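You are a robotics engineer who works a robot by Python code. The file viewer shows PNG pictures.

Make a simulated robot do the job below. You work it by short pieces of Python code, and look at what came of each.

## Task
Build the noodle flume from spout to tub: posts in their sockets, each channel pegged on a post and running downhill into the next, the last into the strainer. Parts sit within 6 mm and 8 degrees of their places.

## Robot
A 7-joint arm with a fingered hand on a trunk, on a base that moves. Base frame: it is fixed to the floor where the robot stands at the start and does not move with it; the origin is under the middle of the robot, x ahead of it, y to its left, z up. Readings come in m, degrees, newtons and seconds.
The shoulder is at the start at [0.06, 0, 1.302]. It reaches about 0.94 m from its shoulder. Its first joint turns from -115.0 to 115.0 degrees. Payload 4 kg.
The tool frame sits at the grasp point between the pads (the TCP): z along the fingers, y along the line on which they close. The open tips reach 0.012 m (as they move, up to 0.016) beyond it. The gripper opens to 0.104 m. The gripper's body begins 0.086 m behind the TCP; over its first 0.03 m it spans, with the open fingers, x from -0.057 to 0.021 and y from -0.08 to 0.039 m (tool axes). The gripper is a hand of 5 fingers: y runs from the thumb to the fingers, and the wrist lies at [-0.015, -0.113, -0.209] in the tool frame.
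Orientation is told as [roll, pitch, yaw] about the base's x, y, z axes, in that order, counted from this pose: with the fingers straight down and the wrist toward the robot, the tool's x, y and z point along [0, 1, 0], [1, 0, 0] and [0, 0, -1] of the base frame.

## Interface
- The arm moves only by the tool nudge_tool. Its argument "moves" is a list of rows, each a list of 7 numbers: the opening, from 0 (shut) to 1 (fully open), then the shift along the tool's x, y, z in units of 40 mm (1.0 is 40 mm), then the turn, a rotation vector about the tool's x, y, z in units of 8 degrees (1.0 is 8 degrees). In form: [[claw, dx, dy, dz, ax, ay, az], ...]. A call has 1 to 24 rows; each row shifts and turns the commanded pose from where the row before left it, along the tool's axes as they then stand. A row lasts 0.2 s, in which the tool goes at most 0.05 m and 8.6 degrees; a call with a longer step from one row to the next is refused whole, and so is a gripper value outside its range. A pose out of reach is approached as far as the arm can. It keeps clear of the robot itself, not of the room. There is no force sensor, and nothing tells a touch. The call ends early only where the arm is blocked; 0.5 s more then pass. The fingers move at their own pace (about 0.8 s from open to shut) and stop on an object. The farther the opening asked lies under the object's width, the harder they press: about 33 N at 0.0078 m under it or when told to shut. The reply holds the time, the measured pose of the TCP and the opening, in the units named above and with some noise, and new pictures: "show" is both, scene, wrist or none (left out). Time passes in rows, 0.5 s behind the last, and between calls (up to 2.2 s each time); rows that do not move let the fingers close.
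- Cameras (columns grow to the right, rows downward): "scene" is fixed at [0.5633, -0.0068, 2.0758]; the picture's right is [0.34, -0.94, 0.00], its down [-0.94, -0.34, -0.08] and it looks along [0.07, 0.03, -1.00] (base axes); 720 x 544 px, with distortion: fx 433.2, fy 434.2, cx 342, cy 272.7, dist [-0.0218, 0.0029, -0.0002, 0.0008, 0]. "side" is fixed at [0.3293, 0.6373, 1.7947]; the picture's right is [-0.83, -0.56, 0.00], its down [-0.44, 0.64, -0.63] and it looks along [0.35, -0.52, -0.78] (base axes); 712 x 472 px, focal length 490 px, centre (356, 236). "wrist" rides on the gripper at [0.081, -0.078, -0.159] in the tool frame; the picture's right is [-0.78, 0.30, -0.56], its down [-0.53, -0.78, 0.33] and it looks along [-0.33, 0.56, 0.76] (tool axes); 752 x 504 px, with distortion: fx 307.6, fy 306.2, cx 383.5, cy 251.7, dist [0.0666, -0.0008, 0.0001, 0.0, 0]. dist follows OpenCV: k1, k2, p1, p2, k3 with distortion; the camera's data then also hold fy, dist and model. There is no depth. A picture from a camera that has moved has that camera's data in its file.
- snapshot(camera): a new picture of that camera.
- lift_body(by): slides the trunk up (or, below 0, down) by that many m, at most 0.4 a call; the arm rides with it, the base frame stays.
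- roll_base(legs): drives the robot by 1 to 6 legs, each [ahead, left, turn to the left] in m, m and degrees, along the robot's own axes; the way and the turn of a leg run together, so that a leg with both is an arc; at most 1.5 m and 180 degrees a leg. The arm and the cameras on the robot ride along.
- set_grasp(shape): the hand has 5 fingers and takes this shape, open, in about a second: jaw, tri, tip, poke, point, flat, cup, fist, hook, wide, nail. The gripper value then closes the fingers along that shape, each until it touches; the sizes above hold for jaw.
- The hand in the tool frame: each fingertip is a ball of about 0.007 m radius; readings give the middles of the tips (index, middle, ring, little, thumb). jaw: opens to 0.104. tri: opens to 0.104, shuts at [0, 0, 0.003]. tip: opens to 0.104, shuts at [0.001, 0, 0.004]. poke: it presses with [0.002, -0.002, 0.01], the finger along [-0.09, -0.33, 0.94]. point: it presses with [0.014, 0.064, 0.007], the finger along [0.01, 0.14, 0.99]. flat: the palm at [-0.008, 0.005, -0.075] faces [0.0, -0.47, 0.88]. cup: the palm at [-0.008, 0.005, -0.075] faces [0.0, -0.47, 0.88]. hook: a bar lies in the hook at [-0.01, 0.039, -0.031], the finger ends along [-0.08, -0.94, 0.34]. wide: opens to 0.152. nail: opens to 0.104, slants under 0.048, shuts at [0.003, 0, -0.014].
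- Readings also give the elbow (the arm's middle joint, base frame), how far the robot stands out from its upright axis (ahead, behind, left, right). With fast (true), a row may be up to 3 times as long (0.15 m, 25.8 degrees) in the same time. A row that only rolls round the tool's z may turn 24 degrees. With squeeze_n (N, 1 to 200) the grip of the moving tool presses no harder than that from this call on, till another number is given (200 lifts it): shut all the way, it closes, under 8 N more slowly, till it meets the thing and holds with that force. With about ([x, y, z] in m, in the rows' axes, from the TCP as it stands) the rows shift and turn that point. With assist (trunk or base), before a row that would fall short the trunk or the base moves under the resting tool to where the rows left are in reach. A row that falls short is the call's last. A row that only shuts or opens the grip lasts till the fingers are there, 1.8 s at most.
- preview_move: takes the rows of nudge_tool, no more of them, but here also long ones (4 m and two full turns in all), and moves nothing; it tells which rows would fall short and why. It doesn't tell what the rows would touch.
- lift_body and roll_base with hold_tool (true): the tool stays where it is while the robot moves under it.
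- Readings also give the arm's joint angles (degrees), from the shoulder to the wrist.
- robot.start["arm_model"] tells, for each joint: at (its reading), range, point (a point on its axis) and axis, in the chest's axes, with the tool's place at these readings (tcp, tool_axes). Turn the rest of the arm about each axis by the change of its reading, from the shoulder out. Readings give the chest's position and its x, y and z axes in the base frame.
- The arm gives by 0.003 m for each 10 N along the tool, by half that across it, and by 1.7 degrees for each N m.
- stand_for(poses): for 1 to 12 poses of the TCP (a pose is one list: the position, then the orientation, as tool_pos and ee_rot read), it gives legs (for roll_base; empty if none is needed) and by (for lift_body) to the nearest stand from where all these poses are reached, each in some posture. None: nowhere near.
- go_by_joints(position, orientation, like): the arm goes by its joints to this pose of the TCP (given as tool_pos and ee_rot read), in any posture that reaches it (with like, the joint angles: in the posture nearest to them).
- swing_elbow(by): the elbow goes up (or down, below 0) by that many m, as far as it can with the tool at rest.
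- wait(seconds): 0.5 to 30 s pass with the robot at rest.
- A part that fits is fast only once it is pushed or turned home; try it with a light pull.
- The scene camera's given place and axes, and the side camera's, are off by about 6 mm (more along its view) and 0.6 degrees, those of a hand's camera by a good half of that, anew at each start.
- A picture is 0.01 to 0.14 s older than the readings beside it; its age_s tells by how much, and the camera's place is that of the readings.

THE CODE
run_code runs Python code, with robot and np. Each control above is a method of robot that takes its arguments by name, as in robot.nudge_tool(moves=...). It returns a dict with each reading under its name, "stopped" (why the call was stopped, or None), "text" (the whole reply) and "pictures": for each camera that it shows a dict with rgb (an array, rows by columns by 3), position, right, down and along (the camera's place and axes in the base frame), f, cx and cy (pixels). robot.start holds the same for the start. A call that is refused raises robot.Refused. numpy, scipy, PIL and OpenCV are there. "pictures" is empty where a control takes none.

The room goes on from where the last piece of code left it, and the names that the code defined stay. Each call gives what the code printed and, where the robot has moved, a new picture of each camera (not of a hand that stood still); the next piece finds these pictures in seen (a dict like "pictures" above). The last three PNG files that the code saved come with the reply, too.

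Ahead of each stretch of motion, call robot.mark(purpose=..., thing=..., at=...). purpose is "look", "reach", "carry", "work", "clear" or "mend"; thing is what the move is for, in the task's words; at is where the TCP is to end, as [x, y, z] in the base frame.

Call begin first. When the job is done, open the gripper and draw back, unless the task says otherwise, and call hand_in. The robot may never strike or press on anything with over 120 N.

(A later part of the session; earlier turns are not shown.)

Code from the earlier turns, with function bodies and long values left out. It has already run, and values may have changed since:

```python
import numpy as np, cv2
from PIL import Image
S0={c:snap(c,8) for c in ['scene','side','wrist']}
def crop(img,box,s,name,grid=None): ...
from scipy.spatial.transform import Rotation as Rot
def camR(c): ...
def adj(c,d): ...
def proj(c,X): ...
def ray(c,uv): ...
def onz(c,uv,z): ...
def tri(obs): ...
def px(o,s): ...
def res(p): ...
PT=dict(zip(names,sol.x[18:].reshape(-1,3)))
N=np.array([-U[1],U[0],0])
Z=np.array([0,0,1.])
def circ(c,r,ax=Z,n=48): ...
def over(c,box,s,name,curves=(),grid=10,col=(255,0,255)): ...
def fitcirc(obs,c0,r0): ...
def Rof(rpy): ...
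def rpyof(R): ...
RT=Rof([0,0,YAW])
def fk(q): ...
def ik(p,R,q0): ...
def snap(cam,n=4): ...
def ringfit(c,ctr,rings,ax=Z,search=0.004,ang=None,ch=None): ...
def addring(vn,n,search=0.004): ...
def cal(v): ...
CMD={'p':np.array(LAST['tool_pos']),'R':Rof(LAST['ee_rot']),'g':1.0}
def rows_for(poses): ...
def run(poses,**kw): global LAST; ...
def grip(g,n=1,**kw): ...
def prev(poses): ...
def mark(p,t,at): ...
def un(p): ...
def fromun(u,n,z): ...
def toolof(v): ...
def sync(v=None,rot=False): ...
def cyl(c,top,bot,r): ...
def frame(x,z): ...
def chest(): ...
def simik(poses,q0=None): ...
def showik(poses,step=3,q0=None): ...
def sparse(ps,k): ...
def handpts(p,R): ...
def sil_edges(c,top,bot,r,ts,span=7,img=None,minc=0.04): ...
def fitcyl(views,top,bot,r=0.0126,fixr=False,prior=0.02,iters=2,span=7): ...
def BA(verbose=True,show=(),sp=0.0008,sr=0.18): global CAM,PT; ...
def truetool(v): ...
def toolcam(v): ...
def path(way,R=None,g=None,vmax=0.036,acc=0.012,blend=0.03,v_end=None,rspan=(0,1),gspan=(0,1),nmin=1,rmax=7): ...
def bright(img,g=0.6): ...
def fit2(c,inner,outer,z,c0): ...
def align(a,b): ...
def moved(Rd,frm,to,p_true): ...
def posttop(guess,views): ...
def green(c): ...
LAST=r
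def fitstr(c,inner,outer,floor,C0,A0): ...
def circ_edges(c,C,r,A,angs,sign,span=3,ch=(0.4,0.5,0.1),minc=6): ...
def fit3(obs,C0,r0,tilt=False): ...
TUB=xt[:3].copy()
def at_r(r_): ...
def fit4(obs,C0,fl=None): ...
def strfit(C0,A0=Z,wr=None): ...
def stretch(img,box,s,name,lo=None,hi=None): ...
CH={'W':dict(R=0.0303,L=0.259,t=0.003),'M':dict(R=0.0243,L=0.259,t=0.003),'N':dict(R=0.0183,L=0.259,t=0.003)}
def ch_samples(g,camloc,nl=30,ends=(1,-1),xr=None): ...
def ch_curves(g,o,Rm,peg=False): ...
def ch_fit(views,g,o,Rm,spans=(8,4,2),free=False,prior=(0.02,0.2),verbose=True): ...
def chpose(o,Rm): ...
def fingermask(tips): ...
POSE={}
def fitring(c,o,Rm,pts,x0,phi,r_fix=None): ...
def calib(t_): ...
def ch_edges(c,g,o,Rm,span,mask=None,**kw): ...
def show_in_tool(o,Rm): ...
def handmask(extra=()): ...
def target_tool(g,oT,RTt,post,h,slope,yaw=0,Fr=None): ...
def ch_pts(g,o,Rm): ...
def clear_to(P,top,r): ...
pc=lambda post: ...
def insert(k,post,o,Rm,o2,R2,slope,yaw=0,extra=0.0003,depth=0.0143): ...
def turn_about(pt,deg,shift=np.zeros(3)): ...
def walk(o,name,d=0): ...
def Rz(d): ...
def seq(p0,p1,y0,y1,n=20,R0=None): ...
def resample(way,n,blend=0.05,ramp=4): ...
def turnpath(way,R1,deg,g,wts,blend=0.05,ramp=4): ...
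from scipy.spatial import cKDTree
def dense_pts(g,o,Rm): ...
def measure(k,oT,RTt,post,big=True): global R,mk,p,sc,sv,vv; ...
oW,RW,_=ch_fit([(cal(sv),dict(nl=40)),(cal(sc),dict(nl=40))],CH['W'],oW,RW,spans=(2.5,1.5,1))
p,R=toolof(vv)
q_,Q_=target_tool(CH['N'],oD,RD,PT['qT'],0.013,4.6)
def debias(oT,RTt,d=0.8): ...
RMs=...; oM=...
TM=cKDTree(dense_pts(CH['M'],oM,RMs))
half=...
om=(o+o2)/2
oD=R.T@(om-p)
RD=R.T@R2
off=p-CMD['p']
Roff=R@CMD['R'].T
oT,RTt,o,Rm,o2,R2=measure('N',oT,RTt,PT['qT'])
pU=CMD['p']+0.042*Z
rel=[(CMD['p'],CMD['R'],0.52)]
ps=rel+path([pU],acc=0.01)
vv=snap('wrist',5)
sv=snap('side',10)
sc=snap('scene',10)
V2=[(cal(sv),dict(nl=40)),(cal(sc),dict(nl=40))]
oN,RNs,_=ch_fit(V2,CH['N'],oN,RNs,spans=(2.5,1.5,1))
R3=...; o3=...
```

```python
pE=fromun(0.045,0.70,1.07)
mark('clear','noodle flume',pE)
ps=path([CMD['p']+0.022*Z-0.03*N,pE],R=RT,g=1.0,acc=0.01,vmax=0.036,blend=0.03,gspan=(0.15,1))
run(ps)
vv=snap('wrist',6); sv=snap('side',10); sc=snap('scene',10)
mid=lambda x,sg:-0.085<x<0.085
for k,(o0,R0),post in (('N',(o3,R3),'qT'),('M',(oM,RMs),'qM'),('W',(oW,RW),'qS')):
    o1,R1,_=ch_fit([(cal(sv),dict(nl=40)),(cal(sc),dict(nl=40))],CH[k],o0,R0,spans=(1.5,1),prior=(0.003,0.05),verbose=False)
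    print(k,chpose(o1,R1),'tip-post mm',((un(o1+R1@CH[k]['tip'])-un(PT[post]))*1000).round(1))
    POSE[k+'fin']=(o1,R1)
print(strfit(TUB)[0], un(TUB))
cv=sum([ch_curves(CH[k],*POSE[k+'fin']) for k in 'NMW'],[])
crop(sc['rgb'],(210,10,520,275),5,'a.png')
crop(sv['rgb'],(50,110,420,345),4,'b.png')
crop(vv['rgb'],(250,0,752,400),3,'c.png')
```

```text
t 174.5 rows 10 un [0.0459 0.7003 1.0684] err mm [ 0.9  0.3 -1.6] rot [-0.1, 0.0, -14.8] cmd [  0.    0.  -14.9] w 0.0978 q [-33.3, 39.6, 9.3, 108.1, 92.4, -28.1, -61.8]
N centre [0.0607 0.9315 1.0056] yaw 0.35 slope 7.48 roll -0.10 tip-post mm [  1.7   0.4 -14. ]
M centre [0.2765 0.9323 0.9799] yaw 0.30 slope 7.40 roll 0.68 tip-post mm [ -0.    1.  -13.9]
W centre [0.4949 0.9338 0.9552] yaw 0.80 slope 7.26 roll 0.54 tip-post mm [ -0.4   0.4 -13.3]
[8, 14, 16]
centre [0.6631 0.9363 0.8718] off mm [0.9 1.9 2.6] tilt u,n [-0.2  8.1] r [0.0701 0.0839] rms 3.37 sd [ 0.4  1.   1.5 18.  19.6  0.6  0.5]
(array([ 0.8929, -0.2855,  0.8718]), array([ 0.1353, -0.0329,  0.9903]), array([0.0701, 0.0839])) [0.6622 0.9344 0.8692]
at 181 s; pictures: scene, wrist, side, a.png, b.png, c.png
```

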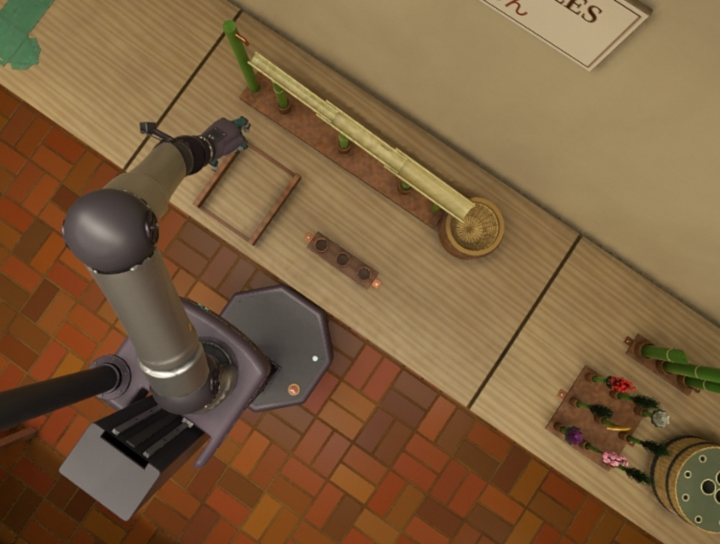

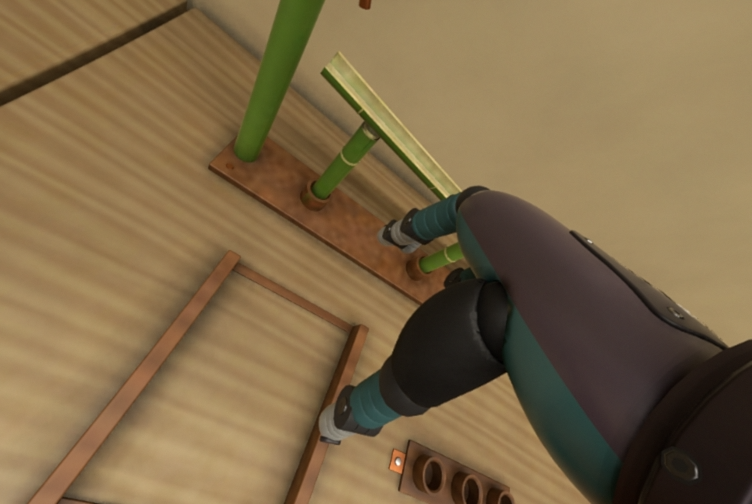

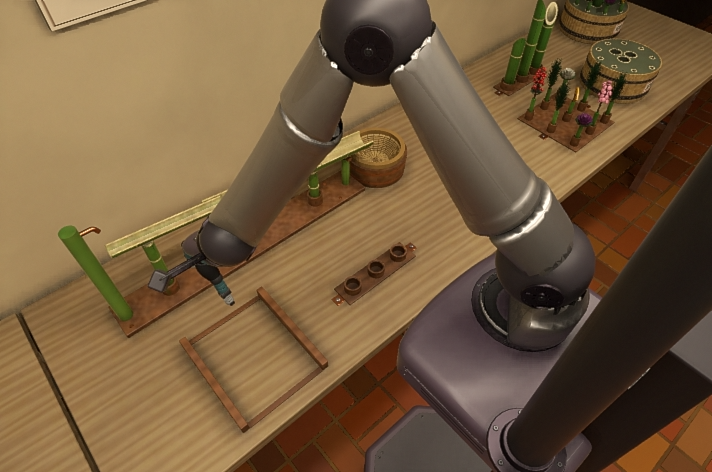

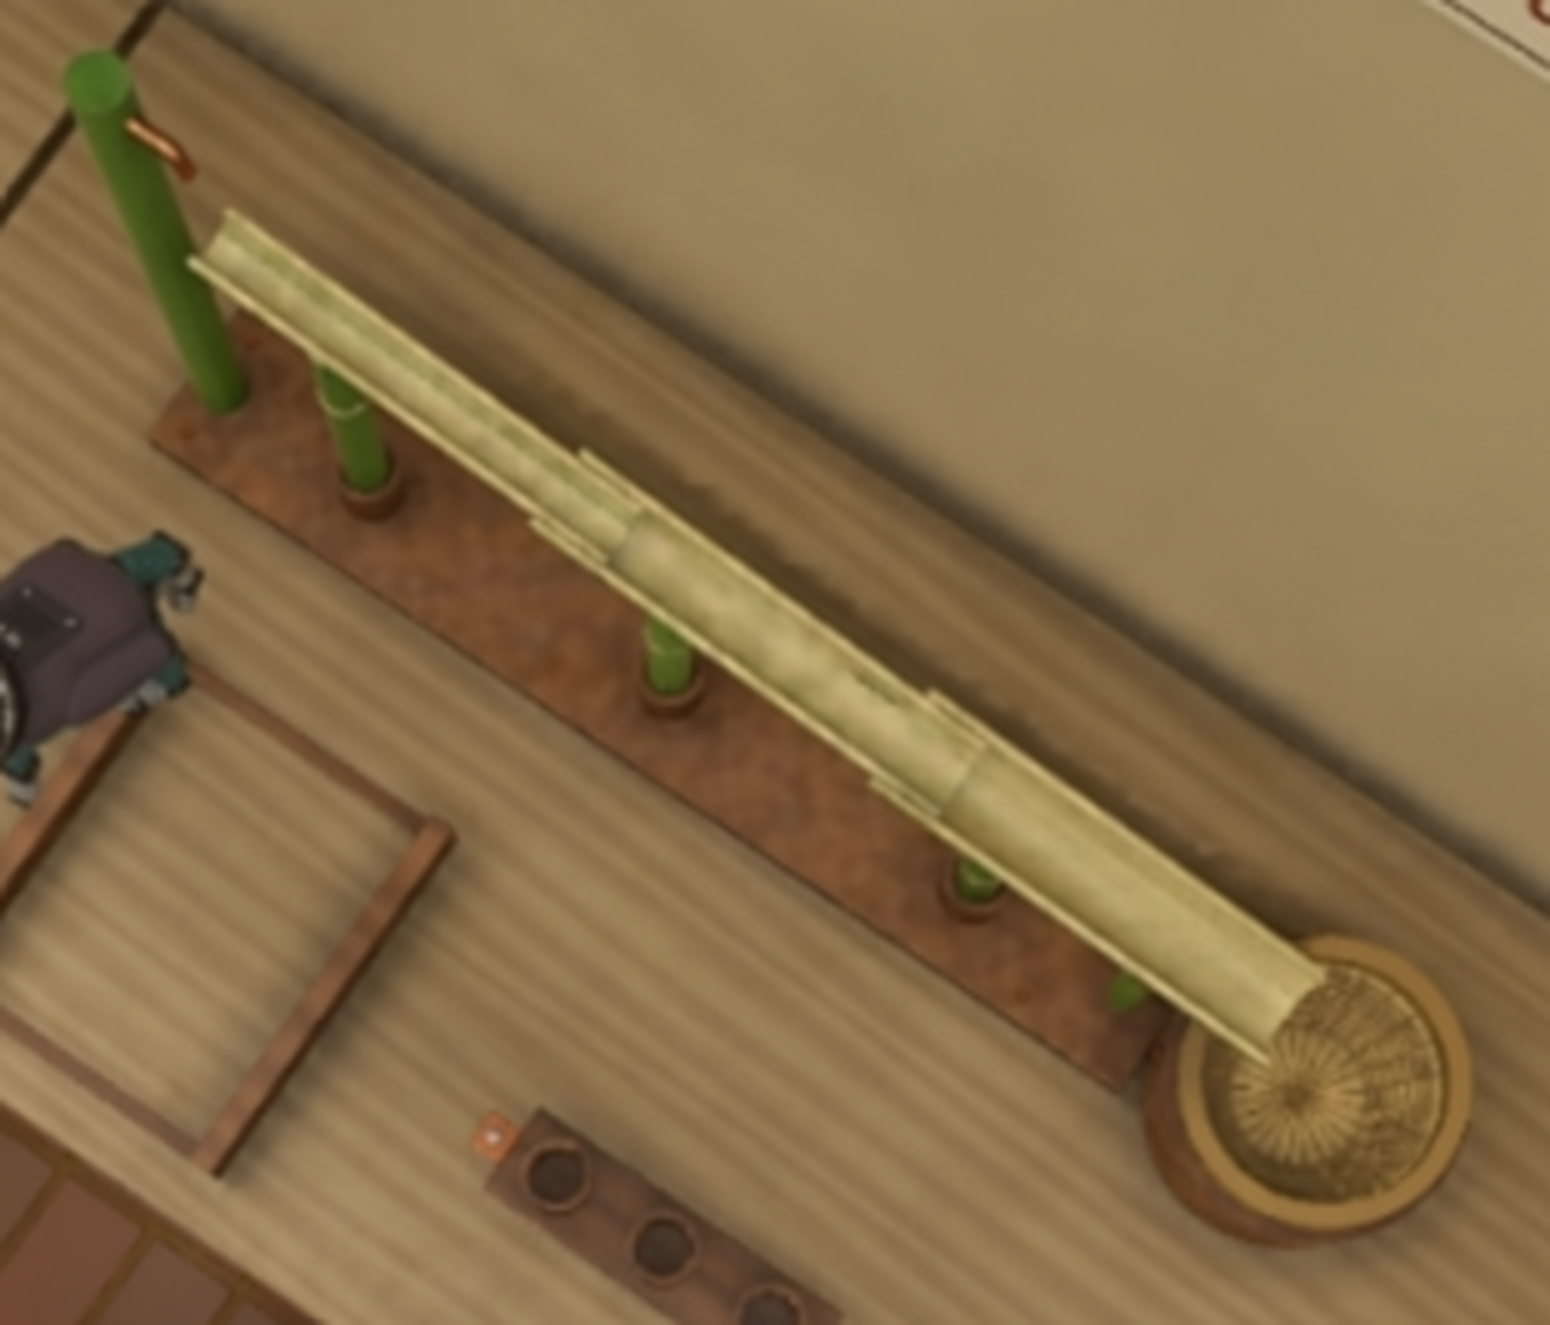

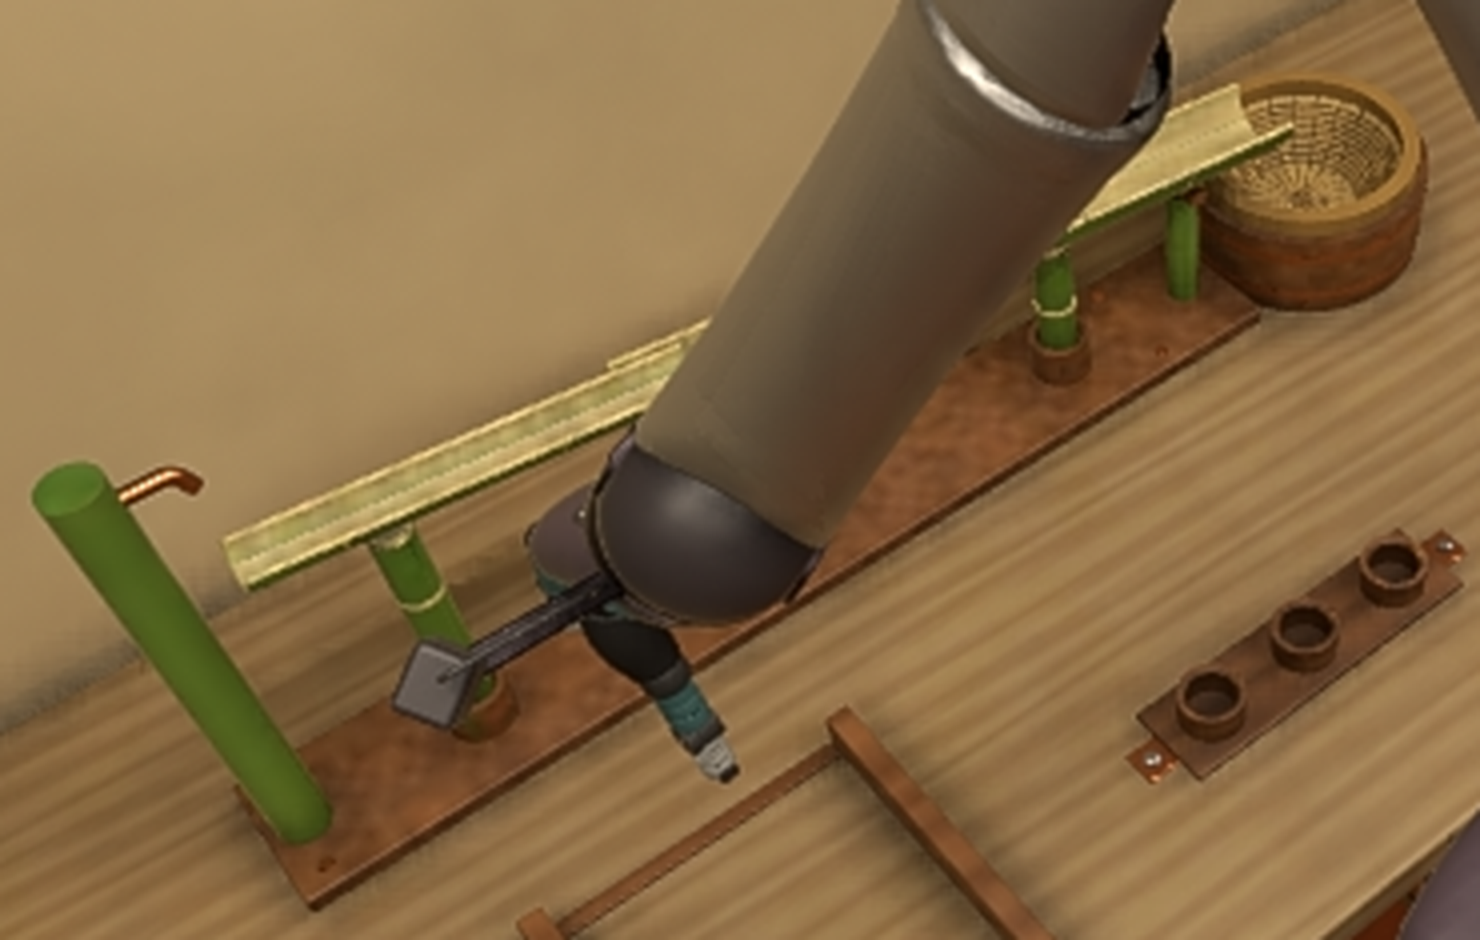

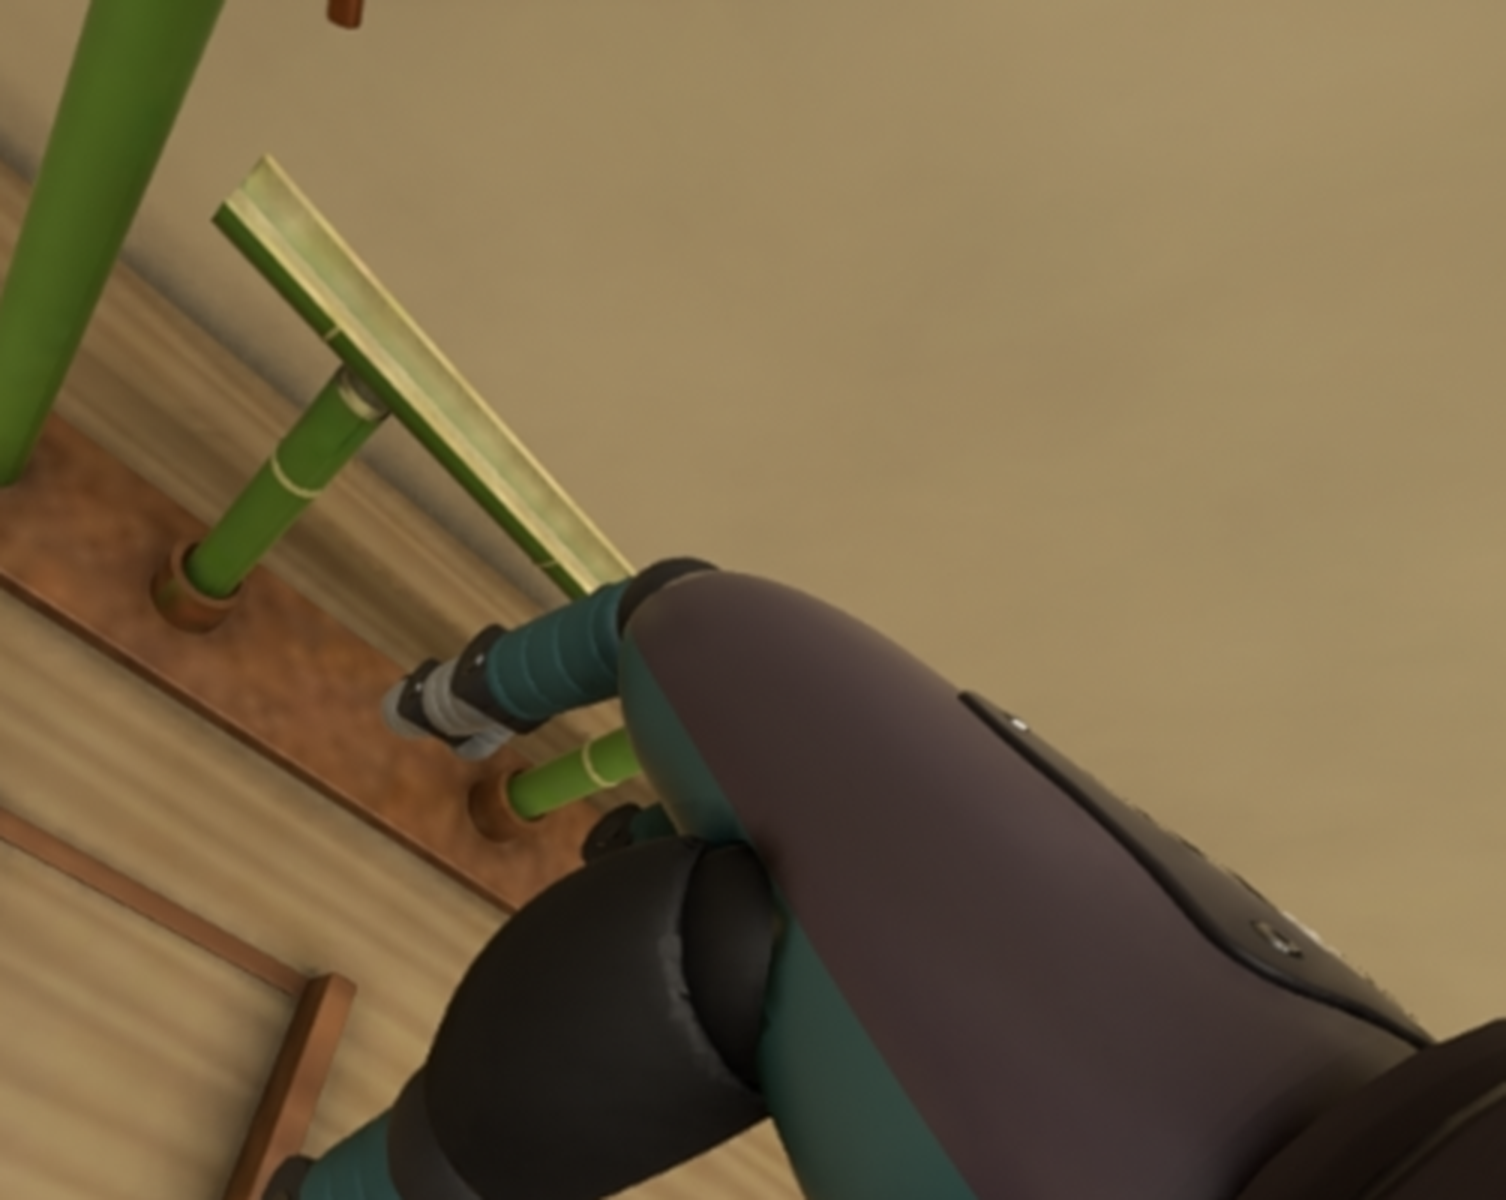

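```python
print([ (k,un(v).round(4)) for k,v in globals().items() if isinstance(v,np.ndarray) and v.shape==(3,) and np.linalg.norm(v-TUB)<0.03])
cs,cc=cal(sv),cal(sc)
for dz in (0.008,):
    C0=TUB+dz*Z
    cv=[circ(C0,0.0695),circ(C0,0.082)]
    over(cs,(340,115,420,195),12,'a.png',cv); over(cc,(430,185,515,270),12,'b.png',cv)
```

```text
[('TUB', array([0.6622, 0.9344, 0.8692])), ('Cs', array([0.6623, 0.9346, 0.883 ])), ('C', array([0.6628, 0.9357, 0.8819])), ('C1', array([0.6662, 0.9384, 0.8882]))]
at 181 s; pictures: a.png, b.png
```

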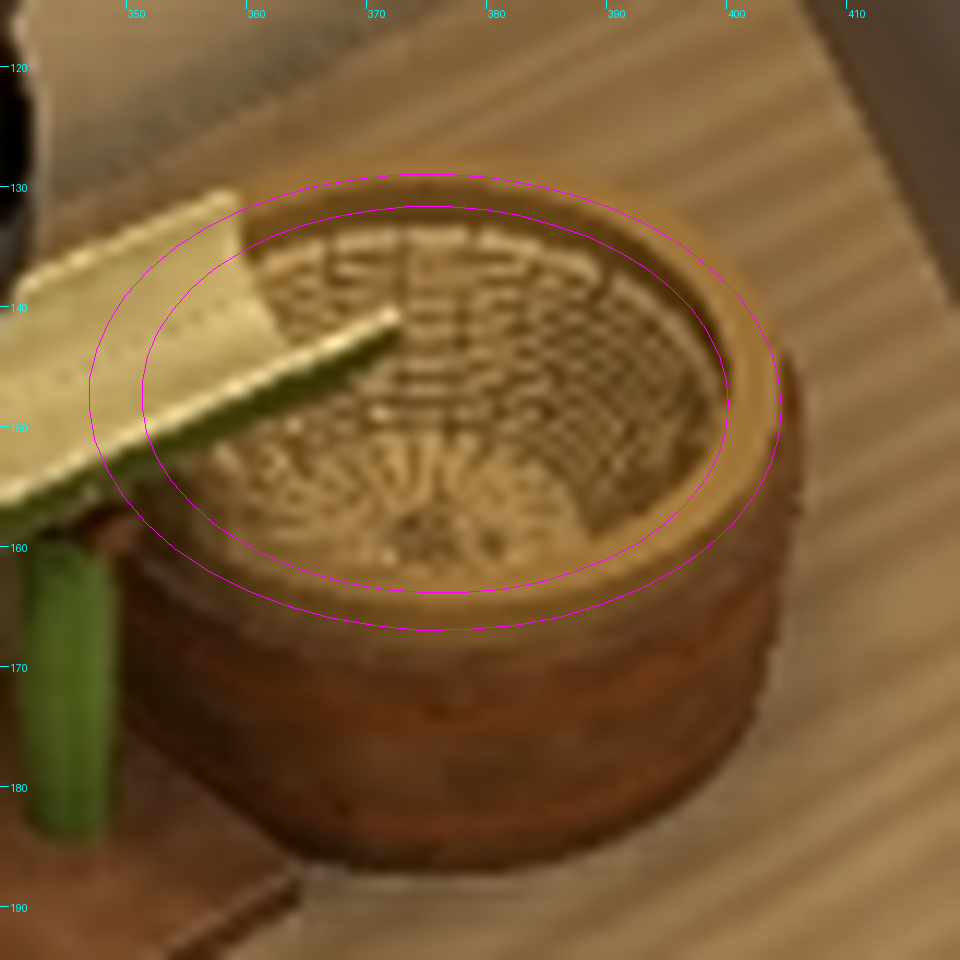

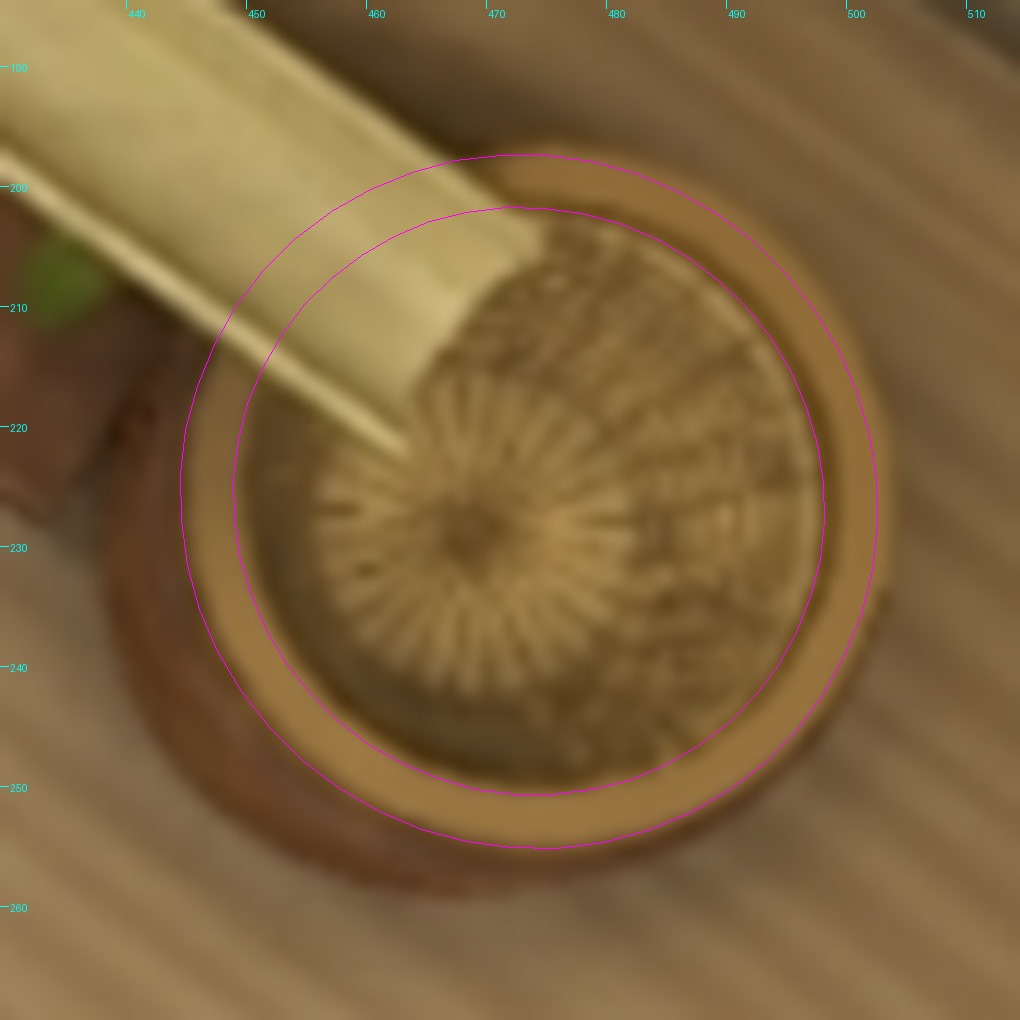

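```python
C0=fromun(0.6628,0.9357,0.8825)
obs=[(cs,circ_edges(cs,C0,0.0695,Z,np.arange(10,110,5),1,2),0),(cs,circ_edges(cs,C0,0.082,Z,np.arange(-130,-50,6),-1,1.5),1),
     (cc,circ_edges(cc,C0,0.0695,Z,np.arange(-150,112,7),1,1.5),0),(cc,circ_edges(cc,C0,0.082,Z,np.arange(-150,112,7),-1,1.5),1)]
print([len(o_[1]) for o_ in obs]); Cf,Af,rf=fit4(obs,C0)
cv=[circ(Cf,rf[0],Af),circ(Cf,rf[1],Af)]
over(cs,(340,115,420,195),10,'a.png',cv); over(cc,(430,185,515,270),10,'b.png',cv)
o1,R1=POSE['Wfin']; e=o1+R1@[CH['W']['L']/2,0,-0.03]; print('wide channel lip',un(e),'from strainer centre',np.linalg.norm((e-Cf)[:2]).round(3))
o1,R1=POSE['Nfin']; print('narrow upper end',un(o1+R1@[-CH['N']['L']/2,0,0]))
# compare the surroundings with the start picture
a0=S0['scene']['rgb']; Image.fromarray(np.hstack([a0,sc['rgb']])).save('c.png')
```

```text
[18, 14, 38, 38]
centre [0.6627 0.9354 0.8832] off mm [ 0.5  1.  14. ] tilt u,n [-0.1  0.5] r [0.0703 0.0822] rms 0.94 sd [0.2 0.2 0.3 4.8 4.6 0.2 0.2]
wide channel lip [0.6193 0.9358 0.9091] from strainer centre 0.043
narrow upper end [-0.0675  0.9307  1.0224]
at 181 s; pictures: a.png, b.png, c.png
```

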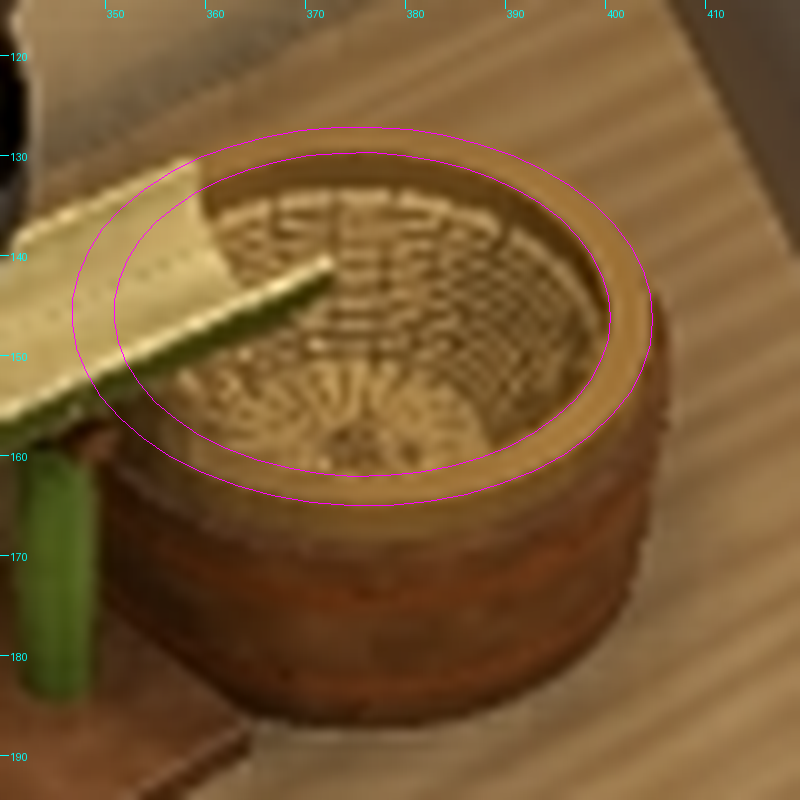

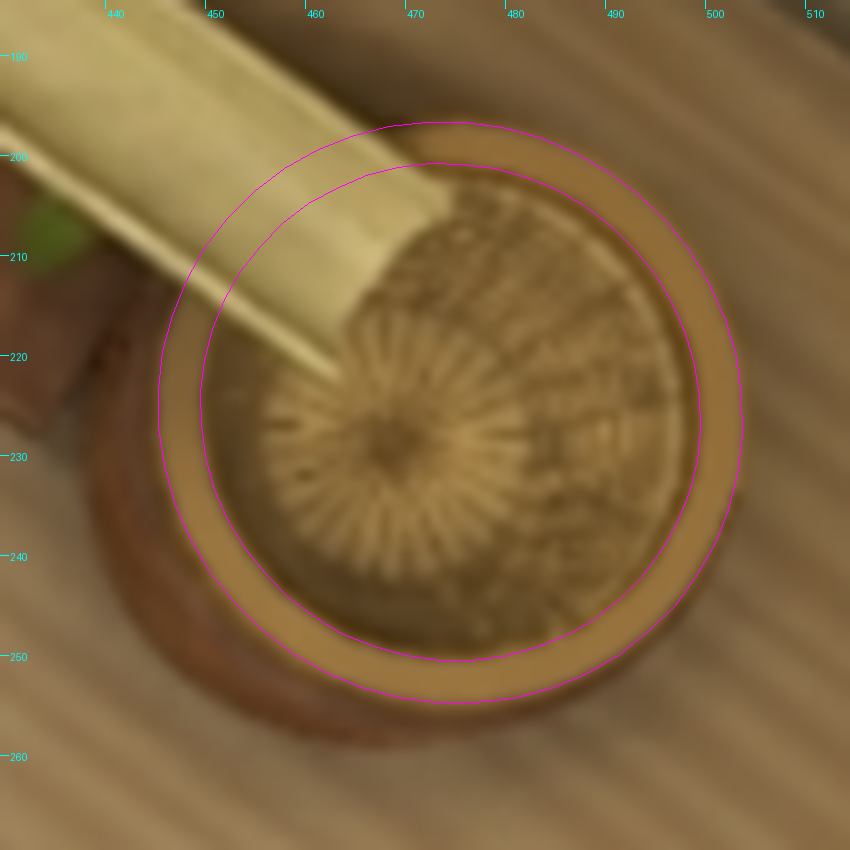

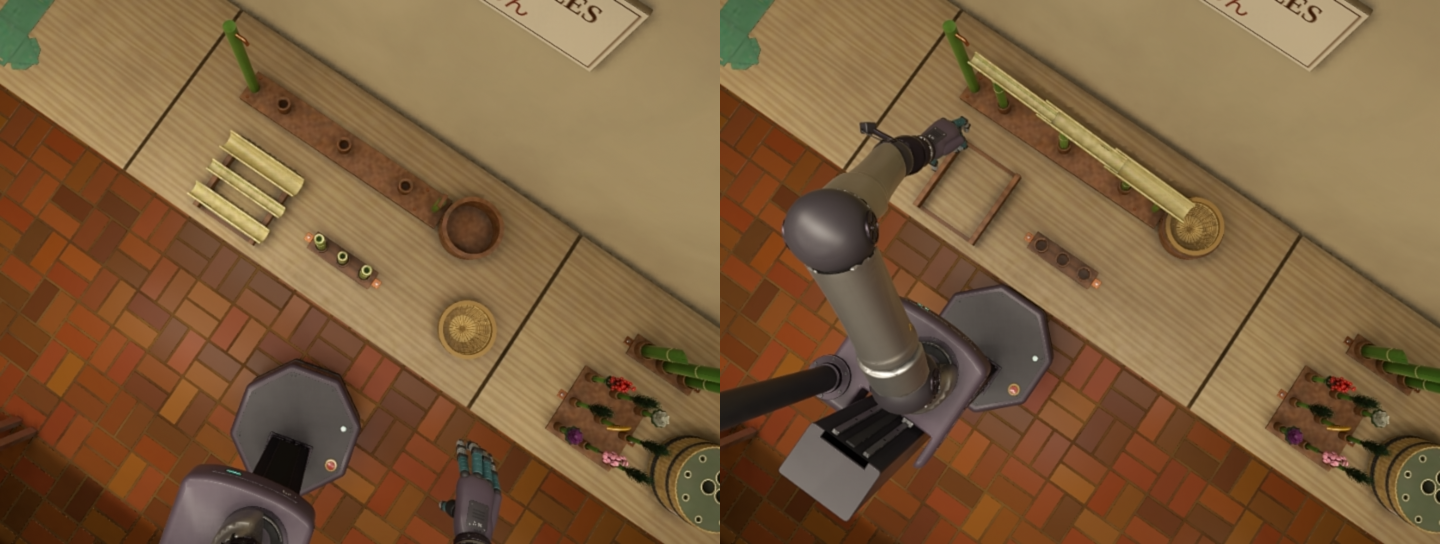

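Request:
hand_in()

```text
Handed in.
```

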